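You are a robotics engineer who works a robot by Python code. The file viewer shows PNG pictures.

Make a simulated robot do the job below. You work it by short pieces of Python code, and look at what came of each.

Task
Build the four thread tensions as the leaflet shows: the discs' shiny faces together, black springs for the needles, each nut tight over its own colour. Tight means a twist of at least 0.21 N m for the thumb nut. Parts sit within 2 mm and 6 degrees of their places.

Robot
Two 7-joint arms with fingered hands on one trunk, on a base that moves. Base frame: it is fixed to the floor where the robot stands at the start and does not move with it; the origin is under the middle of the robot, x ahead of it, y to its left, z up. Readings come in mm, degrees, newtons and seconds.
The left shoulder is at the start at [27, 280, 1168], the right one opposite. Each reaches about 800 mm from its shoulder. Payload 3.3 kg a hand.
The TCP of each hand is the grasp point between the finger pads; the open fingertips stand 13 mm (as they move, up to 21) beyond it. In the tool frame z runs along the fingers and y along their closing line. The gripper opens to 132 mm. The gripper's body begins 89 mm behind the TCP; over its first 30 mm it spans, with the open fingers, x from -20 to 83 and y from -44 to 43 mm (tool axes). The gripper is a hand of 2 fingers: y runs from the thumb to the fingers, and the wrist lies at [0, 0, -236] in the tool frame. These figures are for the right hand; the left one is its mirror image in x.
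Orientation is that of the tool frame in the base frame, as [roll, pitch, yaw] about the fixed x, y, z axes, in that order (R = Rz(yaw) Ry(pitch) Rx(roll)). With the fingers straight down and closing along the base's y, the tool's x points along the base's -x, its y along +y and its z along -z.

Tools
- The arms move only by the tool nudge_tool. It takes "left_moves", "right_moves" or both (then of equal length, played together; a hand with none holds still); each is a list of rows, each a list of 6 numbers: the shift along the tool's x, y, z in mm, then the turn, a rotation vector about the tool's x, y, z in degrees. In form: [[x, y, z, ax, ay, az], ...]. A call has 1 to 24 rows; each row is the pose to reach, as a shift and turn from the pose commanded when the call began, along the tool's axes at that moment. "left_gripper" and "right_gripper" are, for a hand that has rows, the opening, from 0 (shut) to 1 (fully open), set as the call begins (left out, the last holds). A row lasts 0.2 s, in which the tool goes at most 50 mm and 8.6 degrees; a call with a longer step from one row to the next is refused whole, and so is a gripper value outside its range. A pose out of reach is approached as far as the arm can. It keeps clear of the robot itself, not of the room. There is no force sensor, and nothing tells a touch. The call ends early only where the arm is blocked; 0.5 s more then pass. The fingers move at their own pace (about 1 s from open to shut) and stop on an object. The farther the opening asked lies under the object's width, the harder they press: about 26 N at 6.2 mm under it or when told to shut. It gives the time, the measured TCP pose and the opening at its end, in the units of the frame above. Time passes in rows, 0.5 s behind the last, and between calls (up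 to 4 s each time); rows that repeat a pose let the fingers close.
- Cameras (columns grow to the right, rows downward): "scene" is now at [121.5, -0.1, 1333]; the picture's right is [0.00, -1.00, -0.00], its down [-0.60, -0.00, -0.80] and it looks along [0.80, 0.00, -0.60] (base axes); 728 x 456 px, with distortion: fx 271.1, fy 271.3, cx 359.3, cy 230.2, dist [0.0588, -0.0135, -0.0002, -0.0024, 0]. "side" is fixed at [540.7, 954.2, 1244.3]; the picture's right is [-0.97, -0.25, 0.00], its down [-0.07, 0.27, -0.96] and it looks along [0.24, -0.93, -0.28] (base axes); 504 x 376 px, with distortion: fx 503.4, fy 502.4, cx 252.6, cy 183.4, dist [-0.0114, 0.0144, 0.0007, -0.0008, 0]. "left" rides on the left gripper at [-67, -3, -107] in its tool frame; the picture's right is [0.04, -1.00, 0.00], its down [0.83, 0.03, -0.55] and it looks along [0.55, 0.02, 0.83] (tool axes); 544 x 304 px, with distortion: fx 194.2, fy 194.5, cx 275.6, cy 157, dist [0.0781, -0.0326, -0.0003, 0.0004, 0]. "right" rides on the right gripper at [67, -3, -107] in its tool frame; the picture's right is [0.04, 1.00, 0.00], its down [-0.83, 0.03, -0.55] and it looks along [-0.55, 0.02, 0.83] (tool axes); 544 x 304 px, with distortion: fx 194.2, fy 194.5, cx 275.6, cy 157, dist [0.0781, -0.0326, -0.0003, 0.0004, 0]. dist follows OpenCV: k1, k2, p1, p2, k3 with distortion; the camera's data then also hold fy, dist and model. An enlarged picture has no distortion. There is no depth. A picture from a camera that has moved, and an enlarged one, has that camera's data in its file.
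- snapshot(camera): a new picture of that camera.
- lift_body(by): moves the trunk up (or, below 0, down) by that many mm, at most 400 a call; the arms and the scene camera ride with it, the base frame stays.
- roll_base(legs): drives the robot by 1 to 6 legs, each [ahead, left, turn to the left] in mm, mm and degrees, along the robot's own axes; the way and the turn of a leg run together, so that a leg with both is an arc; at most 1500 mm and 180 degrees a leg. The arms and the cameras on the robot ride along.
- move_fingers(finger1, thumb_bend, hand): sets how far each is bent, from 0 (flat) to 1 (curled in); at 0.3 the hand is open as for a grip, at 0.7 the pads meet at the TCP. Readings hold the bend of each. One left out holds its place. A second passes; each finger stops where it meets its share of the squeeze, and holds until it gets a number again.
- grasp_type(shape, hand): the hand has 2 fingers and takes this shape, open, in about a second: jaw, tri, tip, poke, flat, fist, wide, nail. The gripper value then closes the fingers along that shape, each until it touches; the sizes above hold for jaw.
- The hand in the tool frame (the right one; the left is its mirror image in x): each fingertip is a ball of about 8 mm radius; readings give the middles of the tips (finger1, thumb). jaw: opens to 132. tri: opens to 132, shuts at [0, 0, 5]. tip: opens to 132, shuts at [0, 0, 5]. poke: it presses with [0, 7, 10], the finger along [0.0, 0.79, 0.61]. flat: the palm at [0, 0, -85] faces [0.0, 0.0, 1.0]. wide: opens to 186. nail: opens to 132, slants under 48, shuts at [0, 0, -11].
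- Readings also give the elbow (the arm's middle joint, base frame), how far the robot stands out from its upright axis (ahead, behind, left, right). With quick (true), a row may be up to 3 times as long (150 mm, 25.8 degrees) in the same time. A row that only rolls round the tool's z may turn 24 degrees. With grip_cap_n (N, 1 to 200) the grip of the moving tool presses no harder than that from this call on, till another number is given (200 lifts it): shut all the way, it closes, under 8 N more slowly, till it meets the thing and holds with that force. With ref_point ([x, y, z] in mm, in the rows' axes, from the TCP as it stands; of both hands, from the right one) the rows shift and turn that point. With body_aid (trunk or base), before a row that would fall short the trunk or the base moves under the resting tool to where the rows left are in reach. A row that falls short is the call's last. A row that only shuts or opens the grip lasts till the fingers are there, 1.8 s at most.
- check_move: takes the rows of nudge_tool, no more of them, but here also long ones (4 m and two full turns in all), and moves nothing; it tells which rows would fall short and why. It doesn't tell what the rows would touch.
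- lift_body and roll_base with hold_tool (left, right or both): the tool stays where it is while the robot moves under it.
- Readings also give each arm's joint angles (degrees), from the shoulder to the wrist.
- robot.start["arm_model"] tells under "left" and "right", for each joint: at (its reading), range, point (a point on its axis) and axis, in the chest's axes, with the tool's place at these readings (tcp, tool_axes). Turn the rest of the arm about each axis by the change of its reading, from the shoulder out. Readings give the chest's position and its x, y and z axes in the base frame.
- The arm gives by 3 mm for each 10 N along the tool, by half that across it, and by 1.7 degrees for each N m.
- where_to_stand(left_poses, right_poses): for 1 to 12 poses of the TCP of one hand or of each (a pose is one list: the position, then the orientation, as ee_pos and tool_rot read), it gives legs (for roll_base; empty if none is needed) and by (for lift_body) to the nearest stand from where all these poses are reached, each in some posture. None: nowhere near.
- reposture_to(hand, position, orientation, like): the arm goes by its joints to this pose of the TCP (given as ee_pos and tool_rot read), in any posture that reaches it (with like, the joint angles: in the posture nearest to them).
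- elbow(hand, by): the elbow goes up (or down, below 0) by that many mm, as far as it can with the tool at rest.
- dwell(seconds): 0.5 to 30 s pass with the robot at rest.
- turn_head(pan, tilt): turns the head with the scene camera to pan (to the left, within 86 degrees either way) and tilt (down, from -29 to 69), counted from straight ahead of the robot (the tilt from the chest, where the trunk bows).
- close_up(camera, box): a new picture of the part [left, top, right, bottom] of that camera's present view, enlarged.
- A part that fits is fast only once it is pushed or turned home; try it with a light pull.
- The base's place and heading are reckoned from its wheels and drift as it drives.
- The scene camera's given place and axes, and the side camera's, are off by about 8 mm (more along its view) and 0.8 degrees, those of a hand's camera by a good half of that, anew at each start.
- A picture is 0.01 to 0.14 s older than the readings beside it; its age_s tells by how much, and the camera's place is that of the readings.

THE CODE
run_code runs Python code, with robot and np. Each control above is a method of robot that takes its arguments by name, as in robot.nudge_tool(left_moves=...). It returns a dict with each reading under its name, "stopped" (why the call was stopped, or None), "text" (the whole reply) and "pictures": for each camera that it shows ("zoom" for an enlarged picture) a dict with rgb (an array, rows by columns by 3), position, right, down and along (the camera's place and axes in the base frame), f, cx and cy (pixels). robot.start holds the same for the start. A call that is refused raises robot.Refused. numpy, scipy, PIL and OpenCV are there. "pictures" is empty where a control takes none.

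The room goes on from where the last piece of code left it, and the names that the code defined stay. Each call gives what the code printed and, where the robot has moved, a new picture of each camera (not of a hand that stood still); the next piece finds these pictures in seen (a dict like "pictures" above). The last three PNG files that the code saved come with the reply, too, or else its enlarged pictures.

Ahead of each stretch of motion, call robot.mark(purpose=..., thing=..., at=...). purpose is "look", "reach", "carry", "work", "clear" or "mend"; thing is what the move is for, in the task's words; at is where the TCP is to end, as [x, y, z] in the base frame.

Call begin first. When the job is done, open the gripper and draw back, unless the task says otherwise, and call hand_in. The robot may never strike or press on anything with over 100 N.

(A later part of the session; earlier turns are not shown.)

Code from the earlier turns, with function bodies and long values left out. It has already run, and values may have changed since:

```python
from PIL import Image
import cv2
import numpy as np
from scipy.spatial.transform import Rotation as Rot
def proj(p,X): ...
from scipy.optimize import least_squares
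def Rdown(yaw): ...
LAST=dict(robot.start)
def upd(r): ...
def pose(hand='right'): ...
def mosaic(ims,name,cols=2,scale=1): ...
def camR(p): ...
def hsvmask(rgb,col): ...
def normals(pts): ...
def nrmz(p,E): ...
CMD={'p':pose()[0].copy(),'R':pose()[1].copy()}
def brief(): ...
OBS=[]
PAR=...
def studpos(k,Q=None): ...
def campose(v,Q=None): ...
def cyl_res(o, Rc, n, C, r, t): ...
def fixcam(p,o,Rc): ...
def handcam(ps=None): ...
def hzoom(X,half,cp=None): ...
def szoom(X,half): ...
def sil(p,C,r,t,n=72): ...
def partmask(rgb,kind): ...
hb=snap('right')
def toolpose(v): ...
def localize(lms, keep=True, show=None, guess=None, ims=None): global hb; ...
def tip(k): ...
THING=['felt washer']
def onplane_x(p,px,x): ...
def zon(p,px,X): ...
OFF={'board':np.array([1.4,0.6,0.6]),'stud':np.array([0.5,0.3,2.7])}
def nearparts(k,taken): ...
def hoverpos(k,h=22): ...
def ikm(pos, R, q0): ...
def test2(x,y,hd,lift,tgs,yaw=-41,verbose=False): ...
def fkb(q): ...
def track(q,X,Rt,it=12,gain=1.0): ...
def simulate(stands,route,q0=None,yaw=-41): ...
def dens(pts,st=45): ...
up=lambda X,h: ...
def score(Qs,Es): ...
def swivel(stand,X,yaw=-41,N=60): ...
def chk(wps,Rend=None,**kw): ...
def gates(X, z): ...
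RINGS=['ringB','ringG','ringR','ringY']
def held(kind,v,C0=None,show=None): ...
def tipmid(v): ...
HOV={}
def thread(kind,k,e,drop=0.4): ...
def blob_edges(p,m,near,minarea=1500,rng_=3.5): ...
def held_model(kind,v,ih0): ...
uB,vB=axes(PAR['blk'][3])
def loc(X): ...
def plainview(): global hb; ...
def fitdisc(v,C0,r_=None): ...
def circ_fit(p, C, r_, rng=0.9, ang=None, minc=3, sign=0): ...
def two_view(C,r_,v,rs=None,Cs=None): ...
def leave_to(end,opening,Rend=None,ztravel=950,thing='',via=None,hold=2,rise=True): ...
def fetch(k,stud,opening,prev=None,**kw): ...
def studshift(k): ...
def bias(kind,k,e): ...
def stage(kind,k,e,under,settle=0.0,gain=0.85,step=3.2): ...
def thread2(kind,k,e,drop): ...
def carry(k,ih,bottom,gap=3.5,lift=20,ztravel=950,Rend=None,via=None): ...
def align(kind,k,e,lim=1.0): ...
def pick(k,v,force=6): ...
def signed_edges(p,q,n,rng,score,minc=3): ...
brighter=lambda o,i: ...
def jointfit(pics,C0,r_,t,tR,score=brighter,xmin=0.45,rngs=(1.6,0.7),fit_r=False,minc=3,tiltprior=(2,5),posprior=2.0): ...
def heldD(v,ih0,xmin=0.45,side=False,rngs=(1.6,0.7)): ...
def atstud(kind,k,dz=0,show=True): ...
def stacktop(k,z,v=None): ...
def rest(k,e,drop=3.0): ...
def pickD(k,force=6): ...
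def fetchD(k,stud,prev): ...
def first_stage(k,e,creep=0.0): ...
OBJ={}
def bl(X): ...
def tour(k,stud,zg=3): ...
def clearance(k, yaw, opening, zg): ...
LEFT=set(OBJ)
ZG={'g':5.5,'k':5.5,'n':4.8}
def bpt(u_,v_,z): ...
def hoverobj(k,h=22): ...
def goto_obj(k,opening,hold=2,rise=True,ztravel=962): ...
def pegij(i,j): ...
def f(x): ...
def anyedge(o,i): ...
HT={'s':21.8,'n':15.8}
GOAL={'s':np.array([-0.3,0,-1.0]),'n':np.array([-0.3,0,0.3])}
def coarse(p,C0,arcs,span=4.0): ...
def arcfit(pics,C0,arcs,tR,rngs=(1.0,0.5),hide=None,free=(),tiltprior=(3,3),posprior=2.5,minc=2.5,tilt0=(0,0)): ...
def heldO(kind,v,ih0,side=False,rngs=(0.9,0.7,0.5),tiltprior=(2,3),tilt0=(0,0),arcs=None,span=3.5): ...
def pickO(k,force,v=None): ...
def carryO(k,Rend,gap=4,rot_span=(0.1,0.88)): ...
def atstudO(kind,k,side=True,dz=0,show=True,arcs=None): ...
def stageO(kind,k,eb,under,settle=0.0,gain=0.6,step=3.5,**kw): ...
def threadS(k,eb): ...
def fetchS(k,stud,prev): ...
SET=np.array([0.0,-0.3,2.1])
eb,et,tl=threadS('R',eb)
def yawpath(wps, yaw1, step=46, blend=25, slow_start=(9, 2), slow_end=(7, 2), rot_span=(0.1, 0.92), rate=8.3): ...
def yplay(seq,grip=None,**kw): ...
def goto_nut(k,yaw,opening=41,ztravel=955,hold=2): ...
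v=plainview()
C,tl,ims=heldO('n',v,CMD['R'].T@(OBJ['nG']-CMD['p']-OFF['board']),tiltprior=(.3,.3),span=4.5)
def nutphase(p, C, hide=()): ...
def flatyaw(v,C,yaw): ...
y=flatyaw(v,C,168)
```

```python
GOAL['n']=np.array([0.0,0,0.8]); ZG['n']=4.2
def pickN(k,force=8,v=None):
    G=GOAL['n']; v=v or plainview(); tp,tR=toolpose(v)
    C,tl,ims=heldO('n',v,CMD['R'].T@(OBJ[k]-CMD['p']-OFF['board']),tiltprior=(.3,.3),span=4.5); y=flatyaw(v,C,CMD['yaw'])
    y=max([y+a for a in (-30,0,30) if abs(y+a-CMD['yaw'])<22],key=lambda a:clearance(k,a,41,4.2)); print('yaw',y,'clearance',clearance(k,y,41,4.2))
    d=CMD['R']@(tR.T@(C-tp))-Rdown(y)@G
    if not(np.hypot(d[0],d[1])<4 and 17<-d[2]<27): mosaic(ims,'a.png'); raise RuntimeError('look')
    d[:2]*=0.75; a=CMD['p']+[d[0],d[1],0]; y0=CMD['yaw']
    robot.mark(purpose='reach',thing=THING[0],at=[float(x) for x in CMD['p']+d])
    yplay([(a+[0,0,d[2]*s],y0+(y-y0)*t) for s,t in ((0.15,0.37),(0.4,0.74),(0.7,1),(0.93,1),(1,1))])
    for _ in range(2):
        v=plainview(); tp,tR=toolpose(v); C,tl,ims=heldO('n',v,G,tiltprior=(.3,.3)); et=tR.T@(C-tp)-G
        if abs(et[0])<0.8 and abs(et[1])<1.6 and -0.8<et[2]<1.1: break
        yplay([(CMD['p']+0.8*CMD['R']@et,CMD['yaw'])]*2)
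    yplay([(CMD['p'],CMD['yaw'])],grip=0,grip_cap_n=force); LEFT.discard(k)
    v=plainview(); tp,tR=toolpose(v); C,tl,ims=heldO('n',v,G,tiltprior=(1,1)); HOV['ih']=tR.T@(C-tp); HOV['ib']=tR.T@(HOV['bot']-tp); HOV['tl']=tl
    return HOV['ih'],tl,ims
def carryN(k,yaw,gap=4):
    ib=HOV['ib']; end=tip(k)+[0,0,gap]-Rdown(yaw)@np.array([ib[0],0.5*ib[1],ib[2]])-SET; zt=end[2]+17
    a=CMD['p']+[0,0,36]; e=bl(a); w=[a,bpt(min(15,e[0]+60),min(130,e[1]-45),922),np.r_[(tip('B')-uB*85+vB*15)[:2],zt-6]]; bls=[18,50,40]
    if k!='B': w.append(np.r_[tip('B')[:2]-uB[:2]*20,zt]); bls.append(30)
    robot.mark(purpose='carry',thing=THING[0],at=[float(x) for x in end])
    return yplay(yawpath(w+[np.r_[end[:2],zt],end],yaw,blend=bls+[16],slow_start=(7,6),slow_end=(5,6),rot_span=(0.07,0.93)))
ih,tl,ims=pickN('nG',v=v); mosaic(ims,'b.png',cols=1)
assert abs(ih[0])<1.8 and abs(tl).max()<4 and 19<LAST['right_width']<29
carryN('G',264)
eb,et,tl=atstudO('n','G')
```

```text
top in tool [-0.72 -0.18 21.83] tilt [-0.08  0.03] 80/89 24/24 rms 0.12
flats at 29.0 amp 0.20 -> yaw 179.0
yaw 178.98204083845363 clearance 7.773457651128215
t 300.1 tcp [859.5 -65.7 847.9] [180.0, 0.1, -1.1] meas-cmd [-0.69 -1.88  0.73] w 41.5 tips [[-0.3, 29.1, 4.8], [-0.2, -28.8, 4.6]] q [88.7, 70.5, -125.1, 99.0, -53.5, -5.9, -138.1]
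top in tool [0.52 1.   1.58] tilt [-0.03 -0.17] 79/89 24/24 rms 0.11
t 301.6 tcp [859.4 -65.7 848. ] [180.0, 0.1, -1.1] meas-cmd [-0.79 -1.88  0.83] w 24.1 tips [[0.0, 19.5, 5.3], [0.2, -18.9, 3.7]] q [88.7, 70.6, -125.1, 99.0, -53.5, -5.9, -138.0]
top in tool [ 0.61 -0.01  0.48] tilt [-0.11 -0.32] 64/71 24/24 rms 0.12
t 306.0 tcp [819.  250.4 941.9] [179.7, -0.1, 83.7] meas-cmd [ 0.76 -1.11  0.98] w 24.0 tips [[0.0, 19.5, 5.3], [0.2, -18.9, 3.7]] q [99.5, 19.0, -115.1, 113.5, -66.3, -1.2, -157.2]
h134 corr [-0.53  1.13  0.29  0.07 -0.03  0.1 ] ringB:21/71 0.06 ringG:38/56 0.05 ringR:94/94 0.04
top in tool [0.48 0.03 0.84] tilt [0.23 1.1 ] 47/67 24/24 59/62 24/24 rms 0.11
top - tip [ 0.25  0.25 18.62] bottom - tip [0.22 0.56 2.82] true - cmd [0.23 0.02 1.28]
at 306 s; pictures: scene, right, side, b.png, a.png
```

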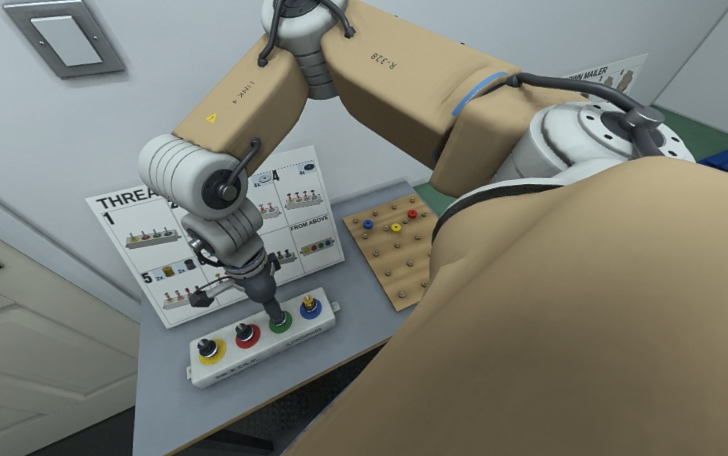

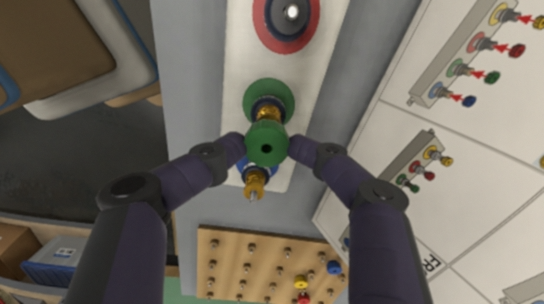

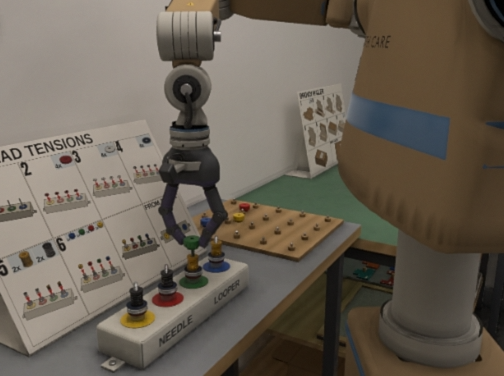

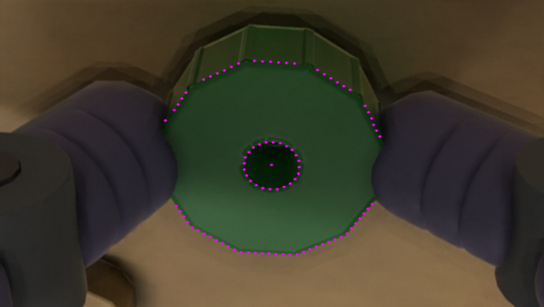

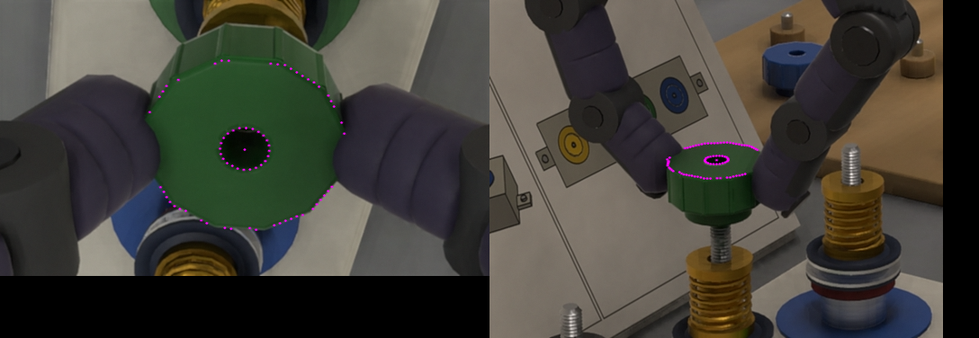

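```python
def atnut(k,show=True):
    v=localize(RINGS); C,tl,ims=heldO('n',v,HOV['ih'],side=True,tiltprior=(1,1)); tp,tR=toolpose(v); HOV['ih']=tR.T@(C-tp)
    HOV['off']=tp-CMD['p']; HOV['v']=v; e=C-tip(k); HOV['C']=C
    dyaw=np.degrees(Rot.from_matrix(tR@CMD['R'].T).as_rotvec())
    print('NUT top - tip',e,'underside %.2f'%(e[2]-HT['n']),'true - cmd',HOV['off'],'turn true - cmd',dyaw)
    if show: mosaic(ims,'a.png',scale=0.9)
    return e
robot.mark(purpose='carry',thing=THING[0],at=[float(x) for x in CMD['p']-[0,0,6]])
a=CMD['p']+[-0.12,-0.15,0]
yplay([(a-[0,0,z],CMD['yaw']) for z in (1.2,3,4.6,6)])
e=atnut('G')
```

```text
t 307.0 tcp [819.3 248.3 935.3] [179.7, -0.1, 83.7] meas-cmd [ 1.18 -3.06  0.38] w 23.9 tips [[0.0, 19.5, 5.3], [0.2, -18.9, 3.7]] q [98.7, 19.0, -115.5, 113.1, -65.9, -1.9, -157.6]
h135 corr [-0.58  2.62  1.71  0.06 -0.02  0.09] ringB:24/84 0.04 ringG:48/71 0.04 ringR:91/91 0.05
top in tool [0.54 0.02 0.8 ] tilt [-0.07  1.13] 51/65 24/24 60/63 24/24 rms 0.11
NUT top - tip [ 0.49 -0.31 13.47] underside -2.33 true - cmd [ 0.6  -0.45  2.09] turn true - cmd [ 0.13 -0.33 -0.21]
at 307 s; pictures: scene, right, side, a.png
```

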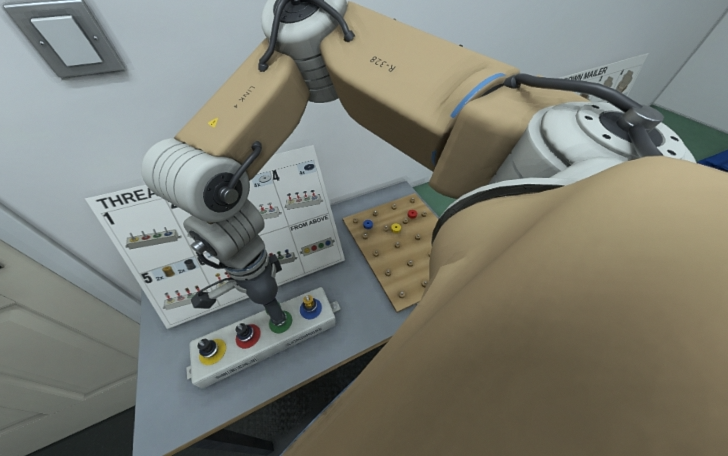

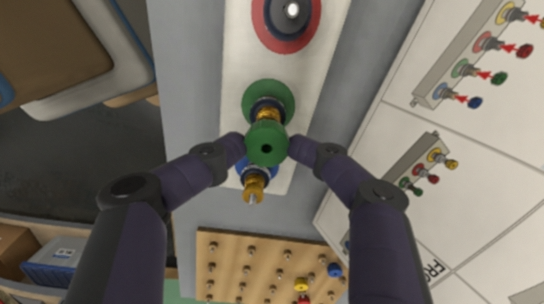

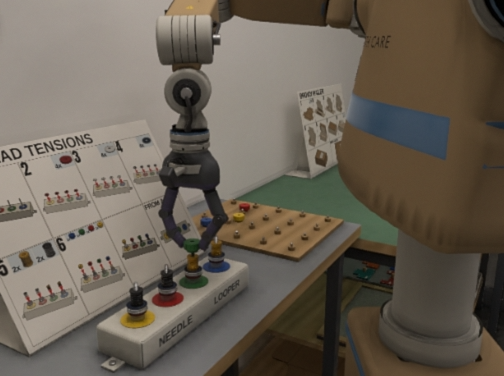

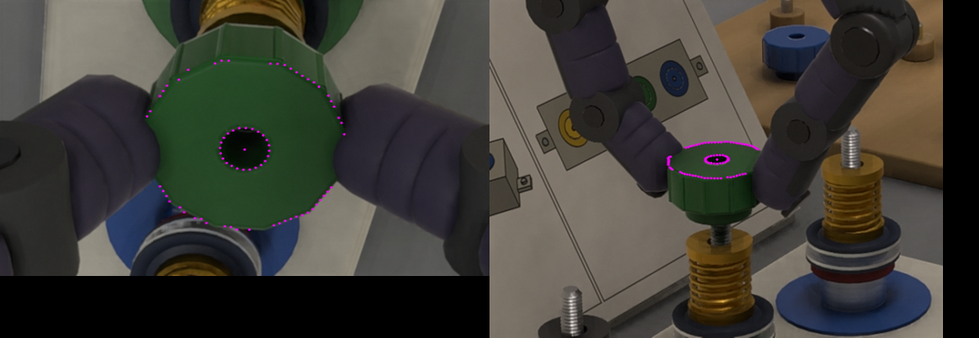

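```python
a=CMD['p']+[-0.3,0.2,0]
yplay([(a-[0,0,z],CMD['yaw']) for z in (1.0,2.3,3.5)])
e=atnut('G')
```

```text
t 308.0 tcp [819.4 249.8 933.1] [179.7, -0.1, 83.7] meas-cmd [ 1.58 -1.76  1.68] w 23.9 tips [[0.0, 19.5, 5.3], [0.2, -18.9, 3.7]] q [98.2, 18.7, -115.8, 112.6, -65.7, -2.3, -157.8]
h136 corr [-2.89  0.86 -3.63  0.99 -0.52 -1.12] ringB:20/93 0.79 ringG:5/55 0.23 ringR:93/93 0.15
top in tool [ 0.14 -0.01  1.41] tilt [-0.11  0.6 ] 53/65 24/24 13/16 6/7 rms 0.12
NUT top - tip [-1.78 -0.94  5.32] underside -10.48 true - cmd [-1.31 -0.91 -1.95] turn true - cmd [ 1.06 -0.83 -1.42]
at 308 s; pictures: scene, right, side, a.png
```

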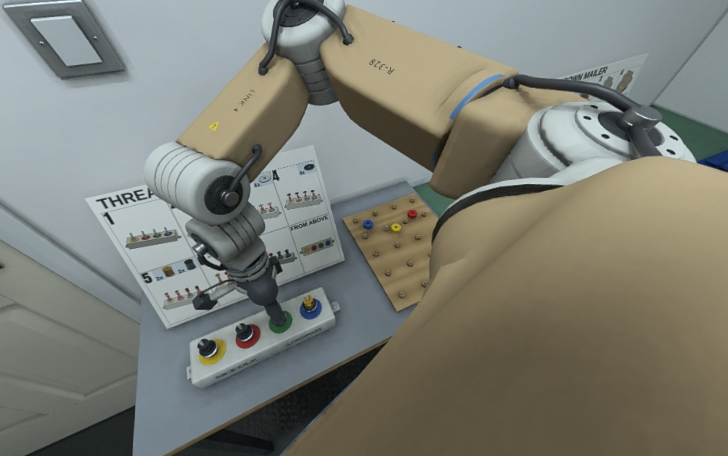

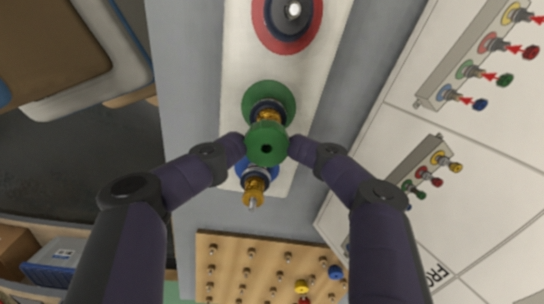

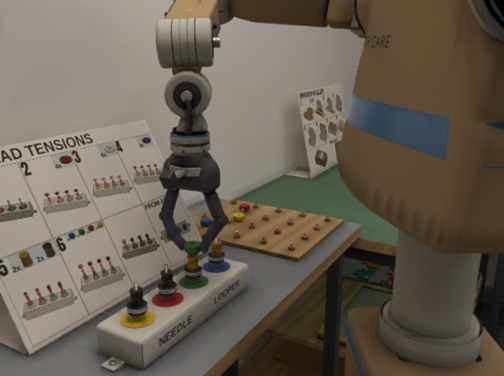

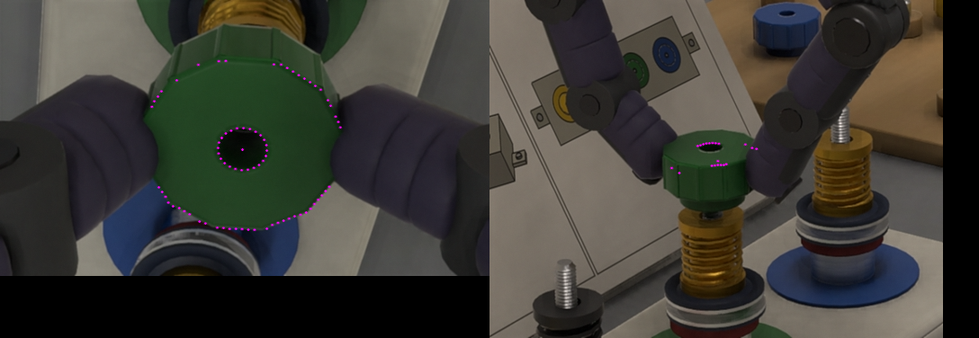

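```python
OBS[:]=[o for o in OBS if o['v']!='h136']
def localize(lms=None,off=None,**kw):
    v=plainview(); off=SET if off is None else off; x0=np.r_[CMD['p']+off-pose()[0],0,0,0]; PAR['v_'+v]=x0.copy(); pics={}
    for k in 'BGRY':
        c=proj(fixcam(hb,*campose(v)),studpos(k))[0]
        if 10<c[0]<534 and 4<c[1]<299 and (studpos(k)-campose(v)[0])@campose(v)[1][:,2]>40: pics[k]=hzoom(studpos(k),38,campose(v))
    x=x0.copy(); r_,t=PAR['ring']
    for rng in (3.0,1.2,0.6):
        data=[]; PAR['v_'+v]=x; cp=campose(v)
        for k,p0 in pics.items():
            p=fixcam(p0,*cp); q=sil(p,studpos(k),r_,t,90); n=normals(q); n*=np.sign(((q-q.mean(0))*n).sum(1))[:,None]; pm=p['f']/np.linalg.norm(studpos(k)-cp[0])
            E,ok=signed_edges(p,q,n,rng*pm,lambda o,i:o.min(-1)-i.min(-1),8); H,W=p['rgb'].shape[:2]; ok&=(E[:,0]>8)&(E[:,0]<W-9)&(E[:,1]>8)&(E[:,1]<H-9)
            m=hsvmask(p['rgb'],k); hs=cv2.cvtColor(p['rgb'],cv2.COLOR_RGB2HSV); at=lambda Z:(np.clip(np.round(Z[:,1]).astype(int),0,H-1),np.clip(np.round(Z[:,0]).astype(int),0,W-1))
            o_=hs[at(E+n*1.3*pm)]; ok&=m[at(E-n*1.3*pm)]&(o_[:,1]<70)&(o_[:,2]>85)
            if ok.sum()>5: data.append((k,nrmz(p,E[ok])))
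        def f(x,fs=1,raw=False):
            Q=dict(PAR); Q['v_'+v]=x; o,Rc=campose(v,Q); rs=[cyl_res(o,Rc,n,studpos(k),r_,t) for k,n in data]
            if raw: return rs
            a=np.concatenate(rs)/0.25; return np.r_[np.sign(a)*fs*np.sqrt(np.log1p((a/fs)**2)),(x-x0)/[2,2,2,.1,.1,.1]]
        for fs in (4,0.8): x=least_squares(lambda x:f(x,fs),x,x_scale='jac').x
    PAR['v_'+v]=x; print(v,'corr',x,' '.join('%s:%d/%d %.2f'%(k,(abs(a)<.3).sum(),len(a),np.median(abs(a))) for (k,n),a in zip(data,f(x,raw=True))))
    return v
HOV['ih']=np.array([0.54,0.02,0.8]); e=atnut('G')
```

```text
h137 corr [-1.03  1.36  0.06  0.02 -0.02  0.11] B:23/23 0.03 G:69/69 0.03 R:80/80 0.04
top in tool [ 0.49 -0.04  0.76] tilt [0.42 1.  ] 51/67 24/24 51/54 23/24 rms 0.12
NUT top - tip [ 0.07 -0.11  9.65] underside -6.15 true - cmd [ 0.54 -0.4   1.74] turn true - cmd [ 0.09 -0.33 -0.19]
at 308 s; pictures: a.png
```

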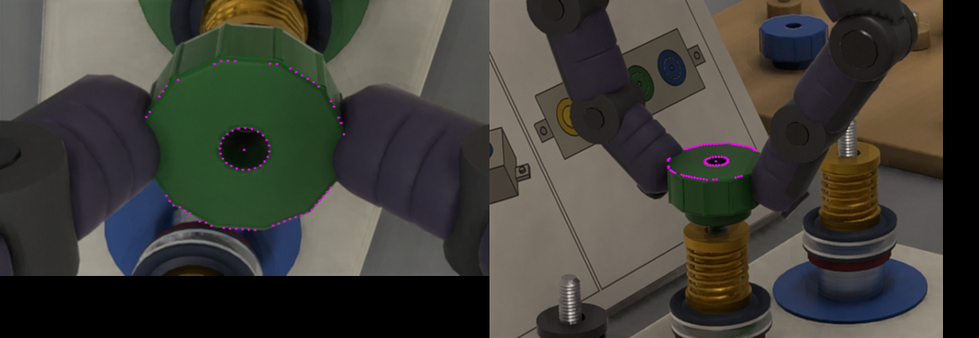

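```python
yplay([(CMD['p']-[0,0,z],CMD['yaw']) for z in (1.0,2.0,3.0)])
e=atnut('G')
```

```text
t 308.9 tcp [820.1 250.5 929.6] [179.7, -0.1, 83.7] meas-cmd [ 2.28 -1.06  1.18] w 24.1 tips [[0.0, 19.5, 5.3], [0.2, -18.9, 3.7]] q [97.9, 18.6, -115.9, 112.3, -65.6, -2.6, -158.0]
h138 corr [-1.82  0.85  2.06  0.01 -0.02  0.11] B:25/25 0.05 G:68/68 0.04 R:78/78 0.04
top in tool [ 0.25 -0.03  0.38] tilt [0.2  1.21] 55/73 24/24 58/65 24/24 rms 0.12
NUT top - tip [-0.03 -0.15  8.53] underside -7.27 true - cmd [ 0.46 -0.21  3.24] turn true - cmd [ 0.08 -0.33 -0.19]
at 309 s; pictures: scene, side, a.png
```

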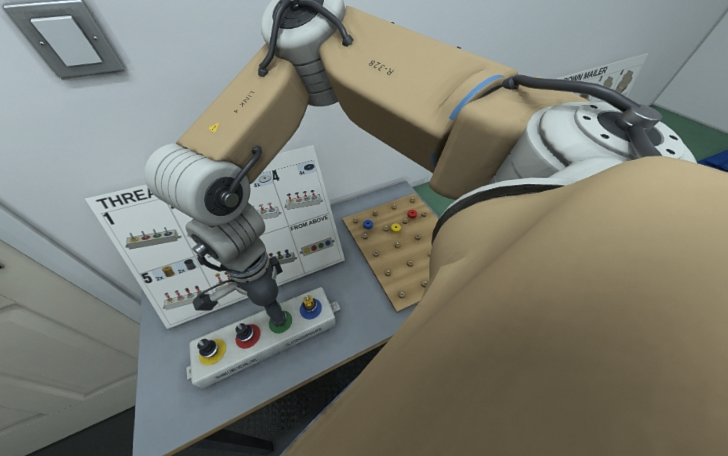

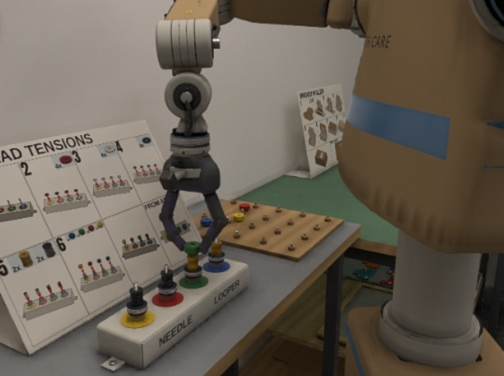

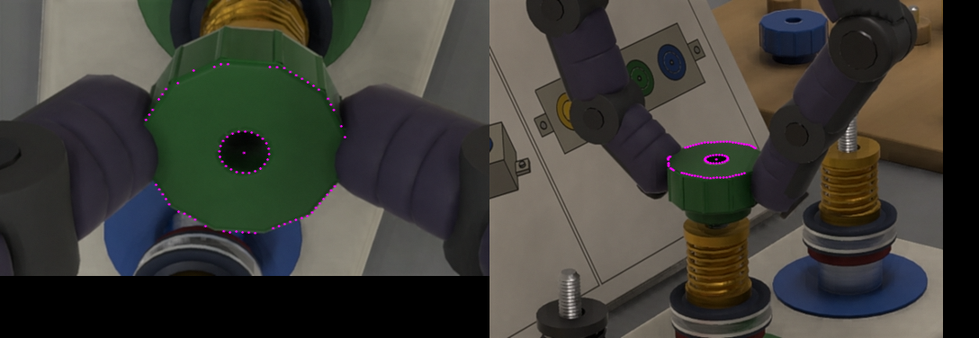

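```python
def roll(deg,dz=0,rate=22,grip=None,hold=0,shift=(0,0),**kw):
    # deg > 0: clockwise seen from above; dz: down
    n=int(np.ceil(abs(deg)/rate)); y0=CMD['yaw']; p0=CMD['p'].copy()
    return yplay([(p0,y0)]*hold+[(p0+np.array([shift[0],shift[1],-dz])*(i+1)/n,y0-deg*(i+1)/n) for i in range(n)],grip=grip,**kw)
def phase(k):
    v=HOV['v']; tp,tR=toolpose(v); hide=[]
    for t in LAST['right_fingertips']:
        t=np.array(t); s=np.sign(t[1]); hide+=[(tp+tR@(t+a*np.array([0,s*15,-20])),9.3+2.5*a) for a in (0,0.3,0.6,1.0)]
    ph,amp=nutphase(hzoom(HOV['C']-[0,0,3],20,campose(v)),HOV['C'],hide); print('flats %.1f (amp %.2f), against the hand %.1f'%(ph,amp,(ph-CMD['yaw']+15)%30-15)); return ph
phase('G')
robot.mark(purpose='work',thing=THING[0],at=[float(x) for x in CMD['p']])
r=roll(160)
e=atnut('G'); phase('G')
```

```text
flats 21.2 (amp 0.22), against the hand -2.8
t 310.8 tcp [819.  252.1 929.7] [-179.9, 0.2, -75.9] meas-cmd [1.18 0.54 1.28] w 23.8 tips [[0.1, 18.3, 4.5], [0.2, -18.9, 3.7]] q [93.5, 20.9, -108.5, 111.9, -72.4, -4.0, 0.1]
h139 corr [-1.04 -0.41  1.55  0.01  0.04  0.51] G:54/54 0.05 R:11/11 0.04 Y:19/19 0.12
top in tool [-0.08 -0.31  0.23] tilt [ 0.55 -1.28] 53/67 24/24 62/63 24/24 rms 0.10
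NUT top - tip [-0.07  0.1   8.27] underside -7.53 true - cmd [0.14 0.13 2.83] turn true - cmd [ 0.23 -0.    0.61]
flats 13.2 (amp 0.19), against the hand -0.8
at 311 s; pictures: scene, right, side, a.png
```

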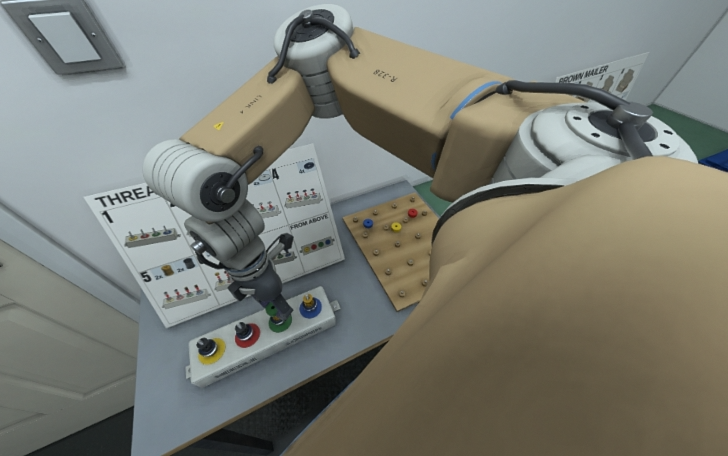

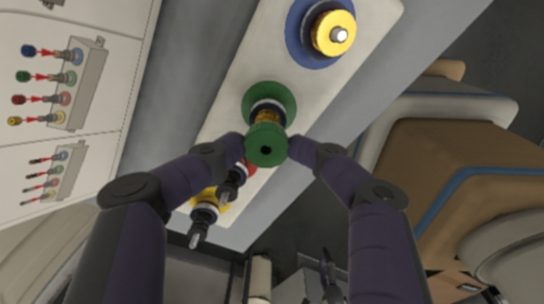

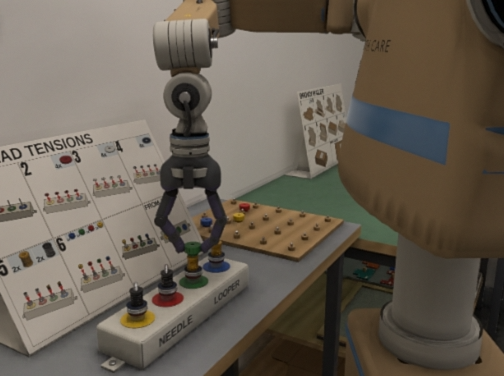

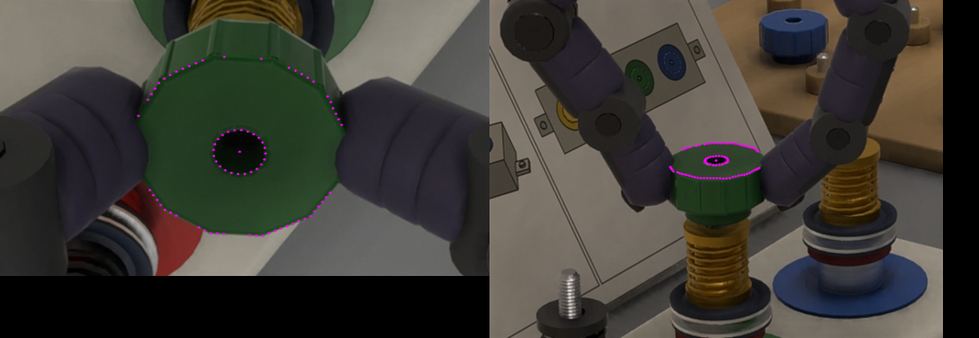

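```python
r=roll(164,dz=0.3)
e=atnut('G'); phase('G'); print([l for l in r['text'].split('\n') if 'allow' in l])
```

```text
t 312.9 tcp [818.5 250.2 930.5] [-180.0, 0.3, 119.6] meas-cmd [ 0.68 -1.36  2.38] w 23.8 tips [[-0.2, 19.0, 4.5], [0.2, -18.9, 3.7]] q [92.7, 20.5, -108.0, 111.3, -73.3, -4.3, 164.4]
h140 corr [-0.4   1.29 -0.2  -0.   -0.02  0.33] B:35/35 0.05 G:66/66 0.02 R:72/72 0.05
top in tool [ 0.33  0.26 -0.3 ] tilt [-0.06  1.54] 54/75 24/24 68/71 24/24 rms 0.09
NUT top - tip [-0.16  0.15  7.86] underside -7.94 true - cmd [ 0.28 -0.07  2.18] turn true - cmd [-0.26 -0.17 -0.07]
flats 28.6 (amp 0.21), against the hand -1.4
["right joints allow a turn about the tool's z of: [10.0, -340.0]"]
at 313 s; pictures: scene, right, side, a.png
```

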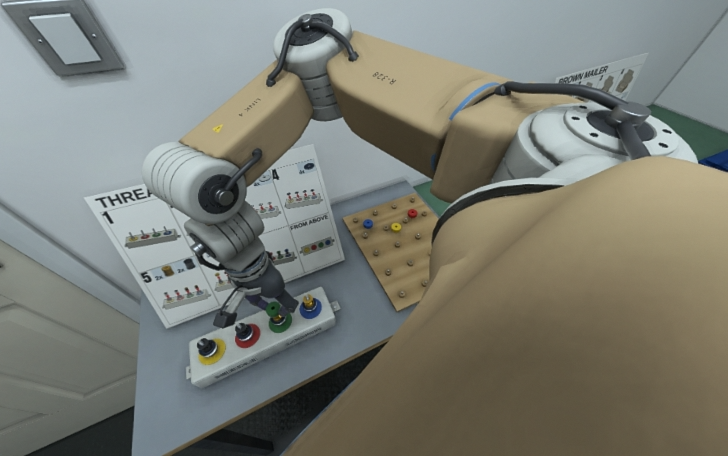

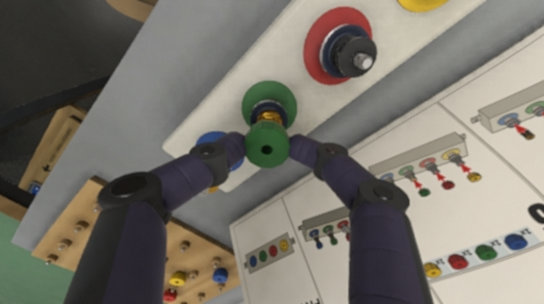

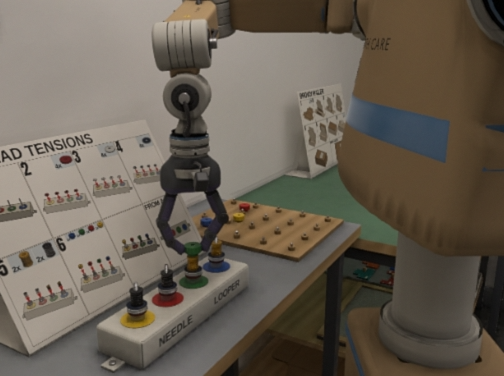

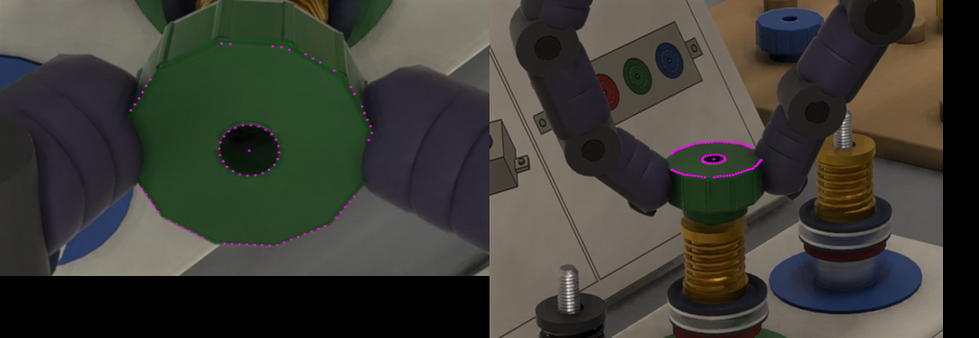

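```python
def stroke(k,deg=330,force=8,back=330,dz=None,show=False,shift=(0,0)):
    robot.mark(purpose='work',thing=THING[0],at=[float(x) for x in CMD['p']])
    roll(-back,rate=23.7,grip=38/132,hold=1,shift=shift)
    roll(deg,dz=deg/360 if dz is None else dz,rate=23.7,grip=0,hold=1,grip_cap_n=force)
    e=atnut(k,show); phase(k); return e
e=stroke('G',show=True)
```

```text
t 317.0 tcp [818.8 250.1 930. ] [179.9, 0.1, 90.0] meas-cmd [ 0.98 -1.46  1.88] w 40.0 tips [[0.0, 26.7, 4.8], [-0.2, -27.2, 4.1]] q [108.5, 12.3, -131.5, 113.9, -49.2, 2.2, -160.0]
t 321.7 tcp [818.7 250.9 927.9] [-179.9, 0.0, 119.7] meas-cmd [ 0.88 -0.66  0.7 ] w 22.1 tips [[-0.5, 18.9, 4.6], [-0.5, -17.7, 3.9]] q [91.7, 20.9, -107.2, 111.0, -73.8, -4.9, 163.6]
h141 corr [-0.91  0.56  0.54  0.04 -0.05  0.13] B:34/34 0.05 G:68/68 0.03 R:72/72 0.05
top in tool [ 0.09  0.61 -1.22] tilt [0.08 1.58] 56/66 24/24 66/70 24/24 rms 0.10
NUT top - tip [-0.03  0.08  6.91] underside -8.89 true - cmd [-0.03 -0.11  1.24] turn true - cmd [-0.01  0.04 -0.17]
flats 5.4 (amp 0.20), against the hand 5.4
at 322 s; pictures: scene, side, a.png
```

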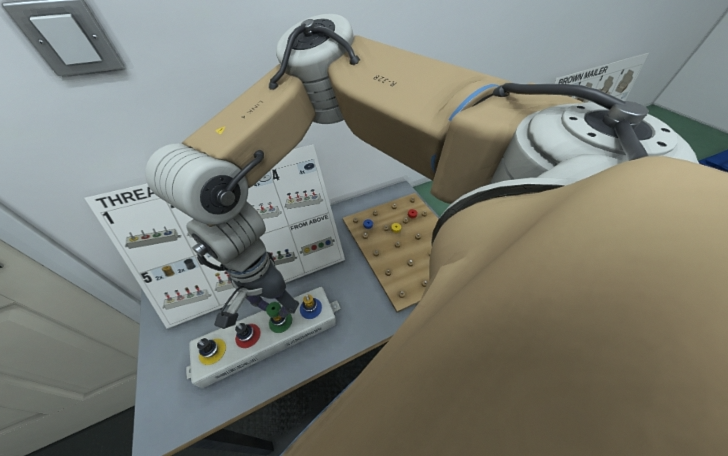

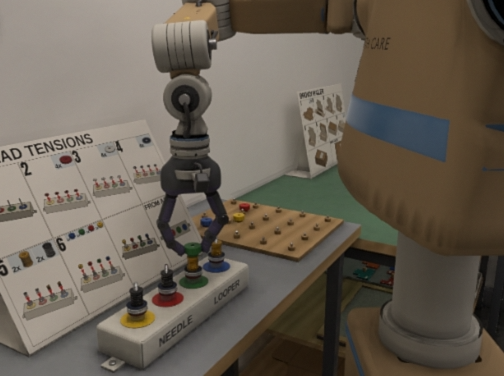

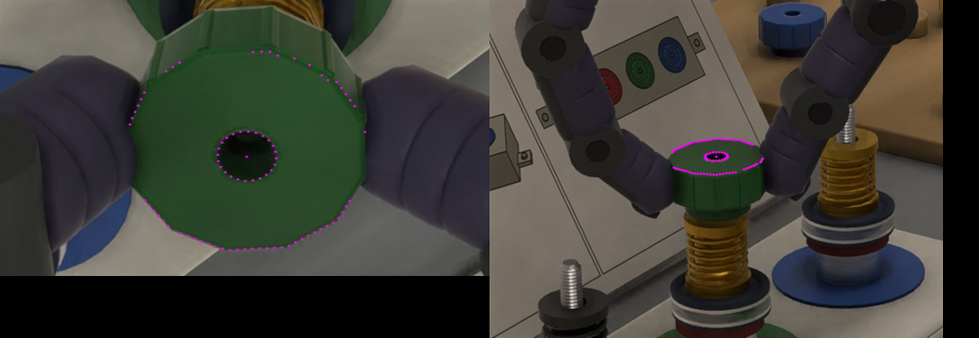

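```python
def stroke(k,deg=330,force=8,back=330,show=False):
    # keep the fingertips at the middle of the nut's flats
    up_=float(np.clip(-0.4-HOV['ih'][2],-1,1)) if abs(HOV['ih'][2]+0.4)>0.5 else 0
    robot.mark(purpose='work',thing=THING[0],at=[float(x) for x in CMD['p']+[0,0,up_-deg/360]])
    roll(-back,dz=-up_,rate=23.7,grip=38/132,hold=1)
    roll(deg,dz=deg/360,rate=23.7,grip=0,hold=1,grip_cap_n=force)
    e=atnut(k,show); phase(k); return e
e=stroke('G'); e=stroke('G',show=True)
```

```text
t 325.7 tcp [819.1 248.8 929.5] [179.9, -0.2, 90.1] meas-cmd [ 1.28 -2.76  1.48] w 38.3 tips [[-0.1, 26.8, 4.7], [-0.1, -26.9, 4.4]] q [106.8, 13.5, -129.6, 113.7, -51.2, 1.2, -160.8]
t 330.2 tcp [819.  251.2 927.9] [-180.0, 0.1, 119.6] meas-cmd [ 1.18 -0.36  0.8 ] w 24.4 tips [[0.6, 19.3, 4.5], [-0.2, -19.0, 3.3]] q [92.7, 20.4, -109.5, 111.1, -71.6, -4.8, 164.1]
h142 corr [-1.28  0.89  0.27  0.04 -0.04  0.15] B:33/33 0.05 G:65/65 0.03 R:72/72 0.04
top in tool [-0.39  0.31 -0.62] tilt [0.13 1.47] 53/68 24/24 68/71 24/24 rms 0.10
NUT top - tip [-0.12  0.14  6.04] underside -9.76 true - cmd [-0.1   0.52  1.07] turn true - cmd [-0.04 -0.09 -0.25]
flats 19.4 (amp 0.20), against the hand -10.6
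t 334.3 tcp [819.  251.5 927. ] [179.7, 0.3, 89.8] meas-cmd [ 1.18 -0.06 -0.1 ] w 39.4 tips [[-0.4, 27.7, 6.0], [0.1, -27.1, 4.8]] q [108.2, 11.8, -131.9, 113.6, -48.9, 1.8, -159.8]
t 338.6 tcp [819.1 251.9 926.7] [180.0, -0.1, 119.4] meas-cmd [1.28 0.34 0.52] w 25.5 tips [[-0.3, 18.8, 5.3], [0.7, -17.9, 2.8]] q [92.0, 21.0, -107.7, 111.2, -73.3, -5.0, 164.0]
h143 corr [-0.74  0.12  1.21 -0.11  0.01  0.99] B:32/34 0.14 G:66/67 0.03 R:72/72 0.13
top in tool [-0.04 -0.07 -0.04] tilt [-0.03  1.55] 46/69 24/24 62/67 24/24 rms 0.11
NUT top - tip [0.01 0.19 5.21] underside -10.59 true - cmd [0.54 0.46 1.72] turn true - cmd [-0.03  0.06  0.39]
flats 2.9 (amp 0.21), against the hand 2.9
at 339 s; pictures: scene, right, side, a.png
```

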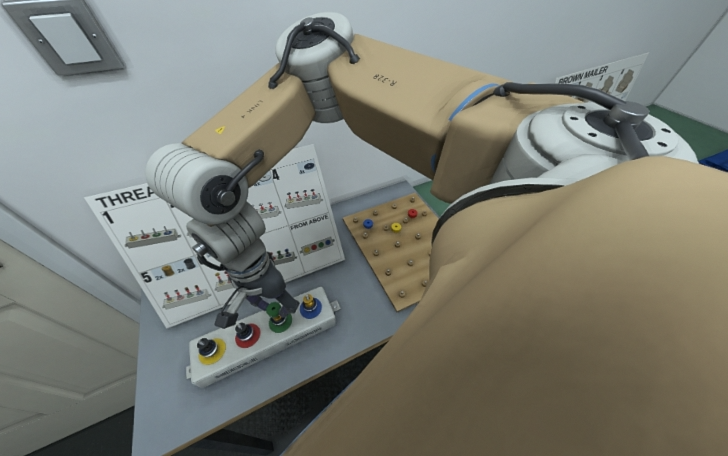

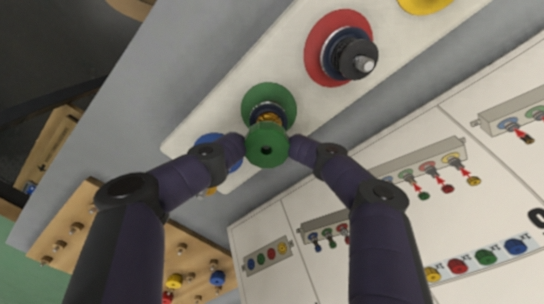

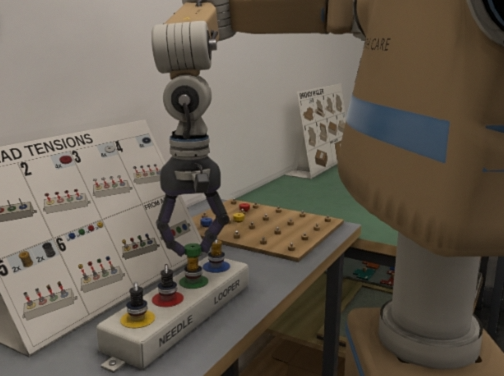

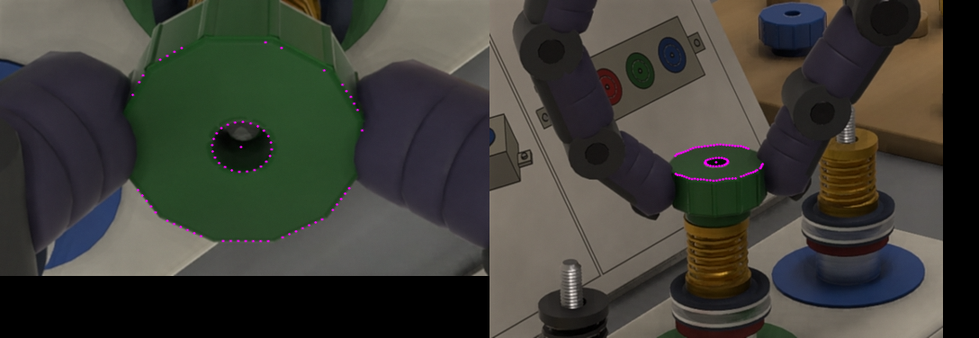

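```python
def roll(deg,dz=0,rate=22,grip=None,hold=0,shift=(0,0),soft=False,**kw):
    n=int(np.ceil((abs(deg)-(10 if soft else 0))/rate)); y0=CMD['yaw']; p0=CMD['p'].copy(); fr=np.arange(1,n+1)/n
    if soft: fr=np.r_[fr*(abs(deg)-10),abs(deg)-2,abs(deg)]/abs(deg)
    return yplay([(p0,y0)]*hold+[(p0+np.array([shift[0],shift[1],-dz])*a,y0-deg*a) for a in fr],grip=grip,**kw)
def stroke(k,deg=330,force=8,back=330,show=False,adv=None):
    up_=float(np.clip(-0.4-HOV['ih'][2],-1,1)) if abs(HOV['ih'][2]+0.4)>0.5 else 0; adv=deg/380 if adv is None else adv
    robot.mark(purpose='work',thing=THING[0],at=[float(x) for x in CMD['p']+[0,0,up_-adv]])
    roll(-back,dz=-up_,rate=23.7,grip=38/132,hold=1)
    roll(deg,dz=adv,rate=23.7,grip=0,hold=1,soft=True,grip_cap_n=force)
    e=atnut(k,show); phase(k); return e
e=stroke('G',show=True)
p=szoom(tip('G')-[0,0,12],20); Image.fromarray(cv2.resize(p['rgb'][70:306,126:378],None,fx=3,fy=3,interpolation=cv2.INTER_CUBIC)).save('b.png')
```

```text
t 342.7 tcp [818.6 252.  926.6] [179.9, 0.2, 90.3] meas-cmd [0.78 0.44 0.42] w 40.1 tips [[-0.1, 27.3, 5.2], [0.1, -27.8, 4.1]] q [106.8, 13.0, -129.7, 113.3, -51.3, 1.6, -160.9]
t 347.4 tcp [819.2 251.2 926.4] [-179.9, 0.1, 120.0] meas-cmd [ 1.38 -0.36  1.08] w 24.6 tips [[0.2, 18.9, 5.0], [0.1, -19.4, 3.8]] q [92.8, 20.3, -109.2, 111.1, -72.0, -4.5, 163.8]
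h144 corr [-1.2   0.64  0.28  0.04 -0.04 -0.01] B:34/34 0.05 G:62/62 0.03 R:72/72 0.04
top in tool [-0.13  0.17 -0.62] tilt [-0.07  1.58] 56/74 20/23 68/73 24/24 rms 0.10
NUT top - tip [-0.1   0.05  4.56] underside -11.24 true - cmd [0.18 0.27 1.36] turn true - cmd [-0.09 -0.01 -0.01]
flats 28.4 (amp 0.21), against the hand -1.6
at 347 s; pictures: scene, side, a.png, b.png
```

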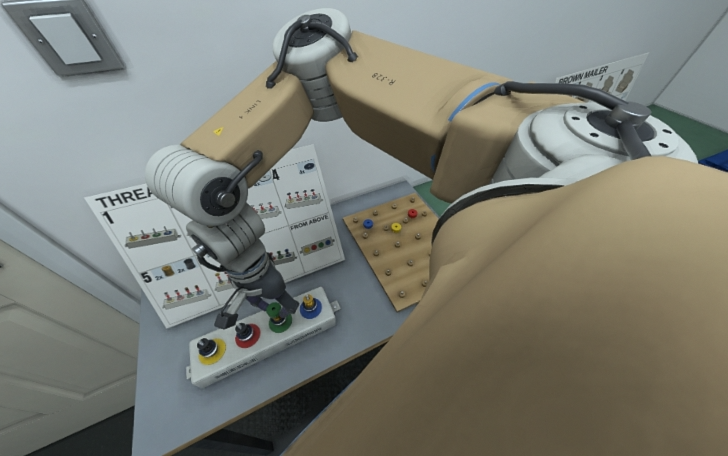

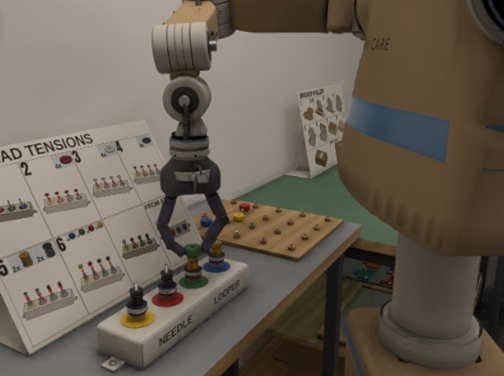

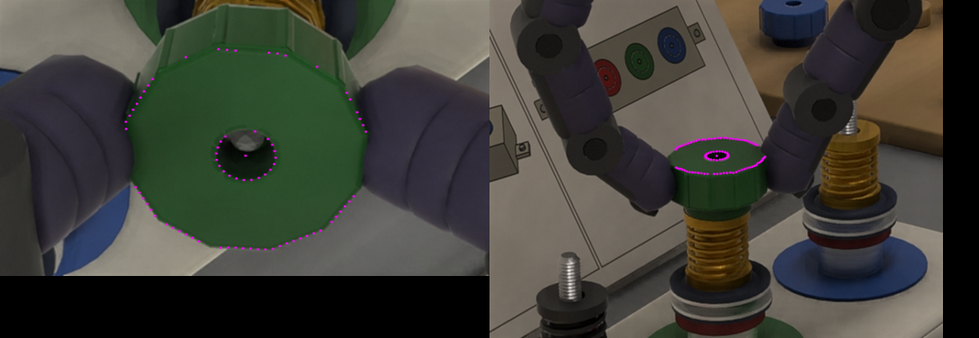

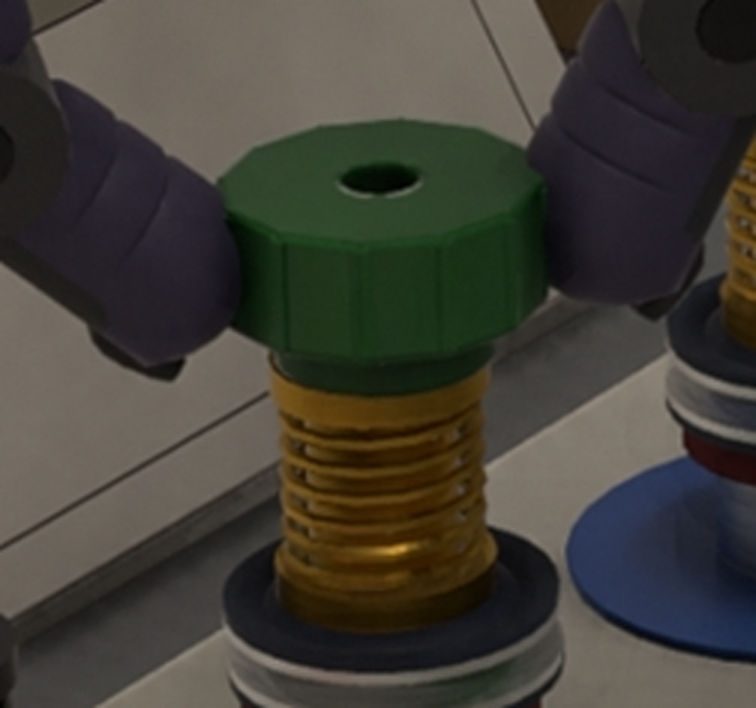

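```python
import inspect
e=atnut('G',True); phase('G'); brief()
```

```text
h145 corr [-1.2   0.64  0.28  0.04 -0.04 -0.01] B:34/34 0.05 G:69/69 0.03 R:72/72 0.04
top in tool [-0.21  0.17 -0.56] tilt [-0.05  1.59] 55/74 20/23 67/73 24/24 rms 0.10
NUT top - tip [-0.05 -0.02  4.5 ] underside -11.30 true - cmd [0.18 0.27 1.36] turn true - cmd [-0.09 -0.01 -0.01]
flats 28.3 (amp 0.21), against the hand -1.7
t 347.4 tcp [819.2 251.2 926.4] [-179.9, 0.1, 120.0] meas-cmd [ 1.38 -0.36  1.08] w 24.6 tips [[0.2, 18.9, 5.0], [0.1, -19.4, 3.8]] q [92.8, 20.3, -109.2, 111.1, -72.0, -4.5, 163.8]
at 347 s; pictures: a.png
```

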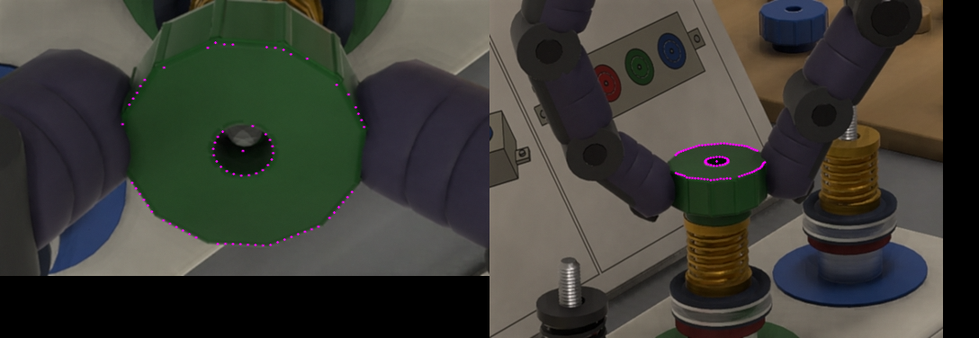

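```python
THING[0]='green thumb nut'
robot.mark(purpose='work',thing=THING[0],at=[float(x) for x in CMD['p']])
roll(-120,rate=23.7,grip=38/132,hold=1)
print('open'); e=atnut('G',False); phase('G'); print(LAST['right_tool_rot'],CMD['yaw'])
roll(45,dz=0.05,rate=12,grip=0,hold=1,soft=True,grip_cap_n=20)
e=atnut('G',True); phase('G'); print(LAST['right_tool_rot'],CMD['yaw'])
```

```text
t 350.1 tcp [819.1 250.7 926. ] [179.9, 0.1, -120.2] meas-cmd [ 1.28 -0.86  0.68] w 37.9 tips [[0.0, 26.2, 5.3], [-0.1, -27.8, 4.4]] q [100.0, 17.2, -120.8, 112.0, -60.6, -1.5, 46.3]
open
h146 corr [-0.85 -0.18  1.17 -0.09 -0.02  0.13] B:43/43 0.06 G:59/59 0.04 R:40/40 0.04 Y:46/46 0.03
top in tool [-1.05  0.6  -0.12] tilt [-0.43 -1.06] 82/86 24/24 70/79 24/24 rms 0.12
NUT top - tip [-0.05 -0.03  4.55] underside -11.25 true - cmd [ 0.43 -1.04  1.86] turn true - cmd [ 0.05  0.02 -0.07]
flats 28.1 (amp 0.21), against the hand -1.9
[179.9, 0.1, -120.2] 60.0
t 352.6 tcp [818.1 249.5 925.8] [180.0, 0.0, -165.0] meas-cmd [ 0.28 -2.06  0.53] w 20.2 tips [[0.4, 19.4, 5.4], [-0.4, -16.9, 4.3]] q [98.1, 18.5, -116.5, 112.0, -64.9, -2.1, 90.5]
h147 corr [-0.62  1.    0.59 -0.15  0.01  0.03] B:68/68 0.08 G:65/65 0.03 R:42/42 0.03 Y:38/38 0.03
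top in tool [-0.87  1.19 -0.65] tilt [ 0.59 -0.46] 66/69 24/24 17/19 0/0 rms 0.12
NUT top - tip [-0.3   0.12  4.29] underside -11.51 true - cmd [-0.34 -1.06  1.13] turn true - cmd [-0.15  0.01  0.03]
flats 9.6 (amp 0.20), against the hand -5.4
[180.0, 0.0, -165.0] 15.0
at 353 s; pictures: scene, right, side, a.png
```

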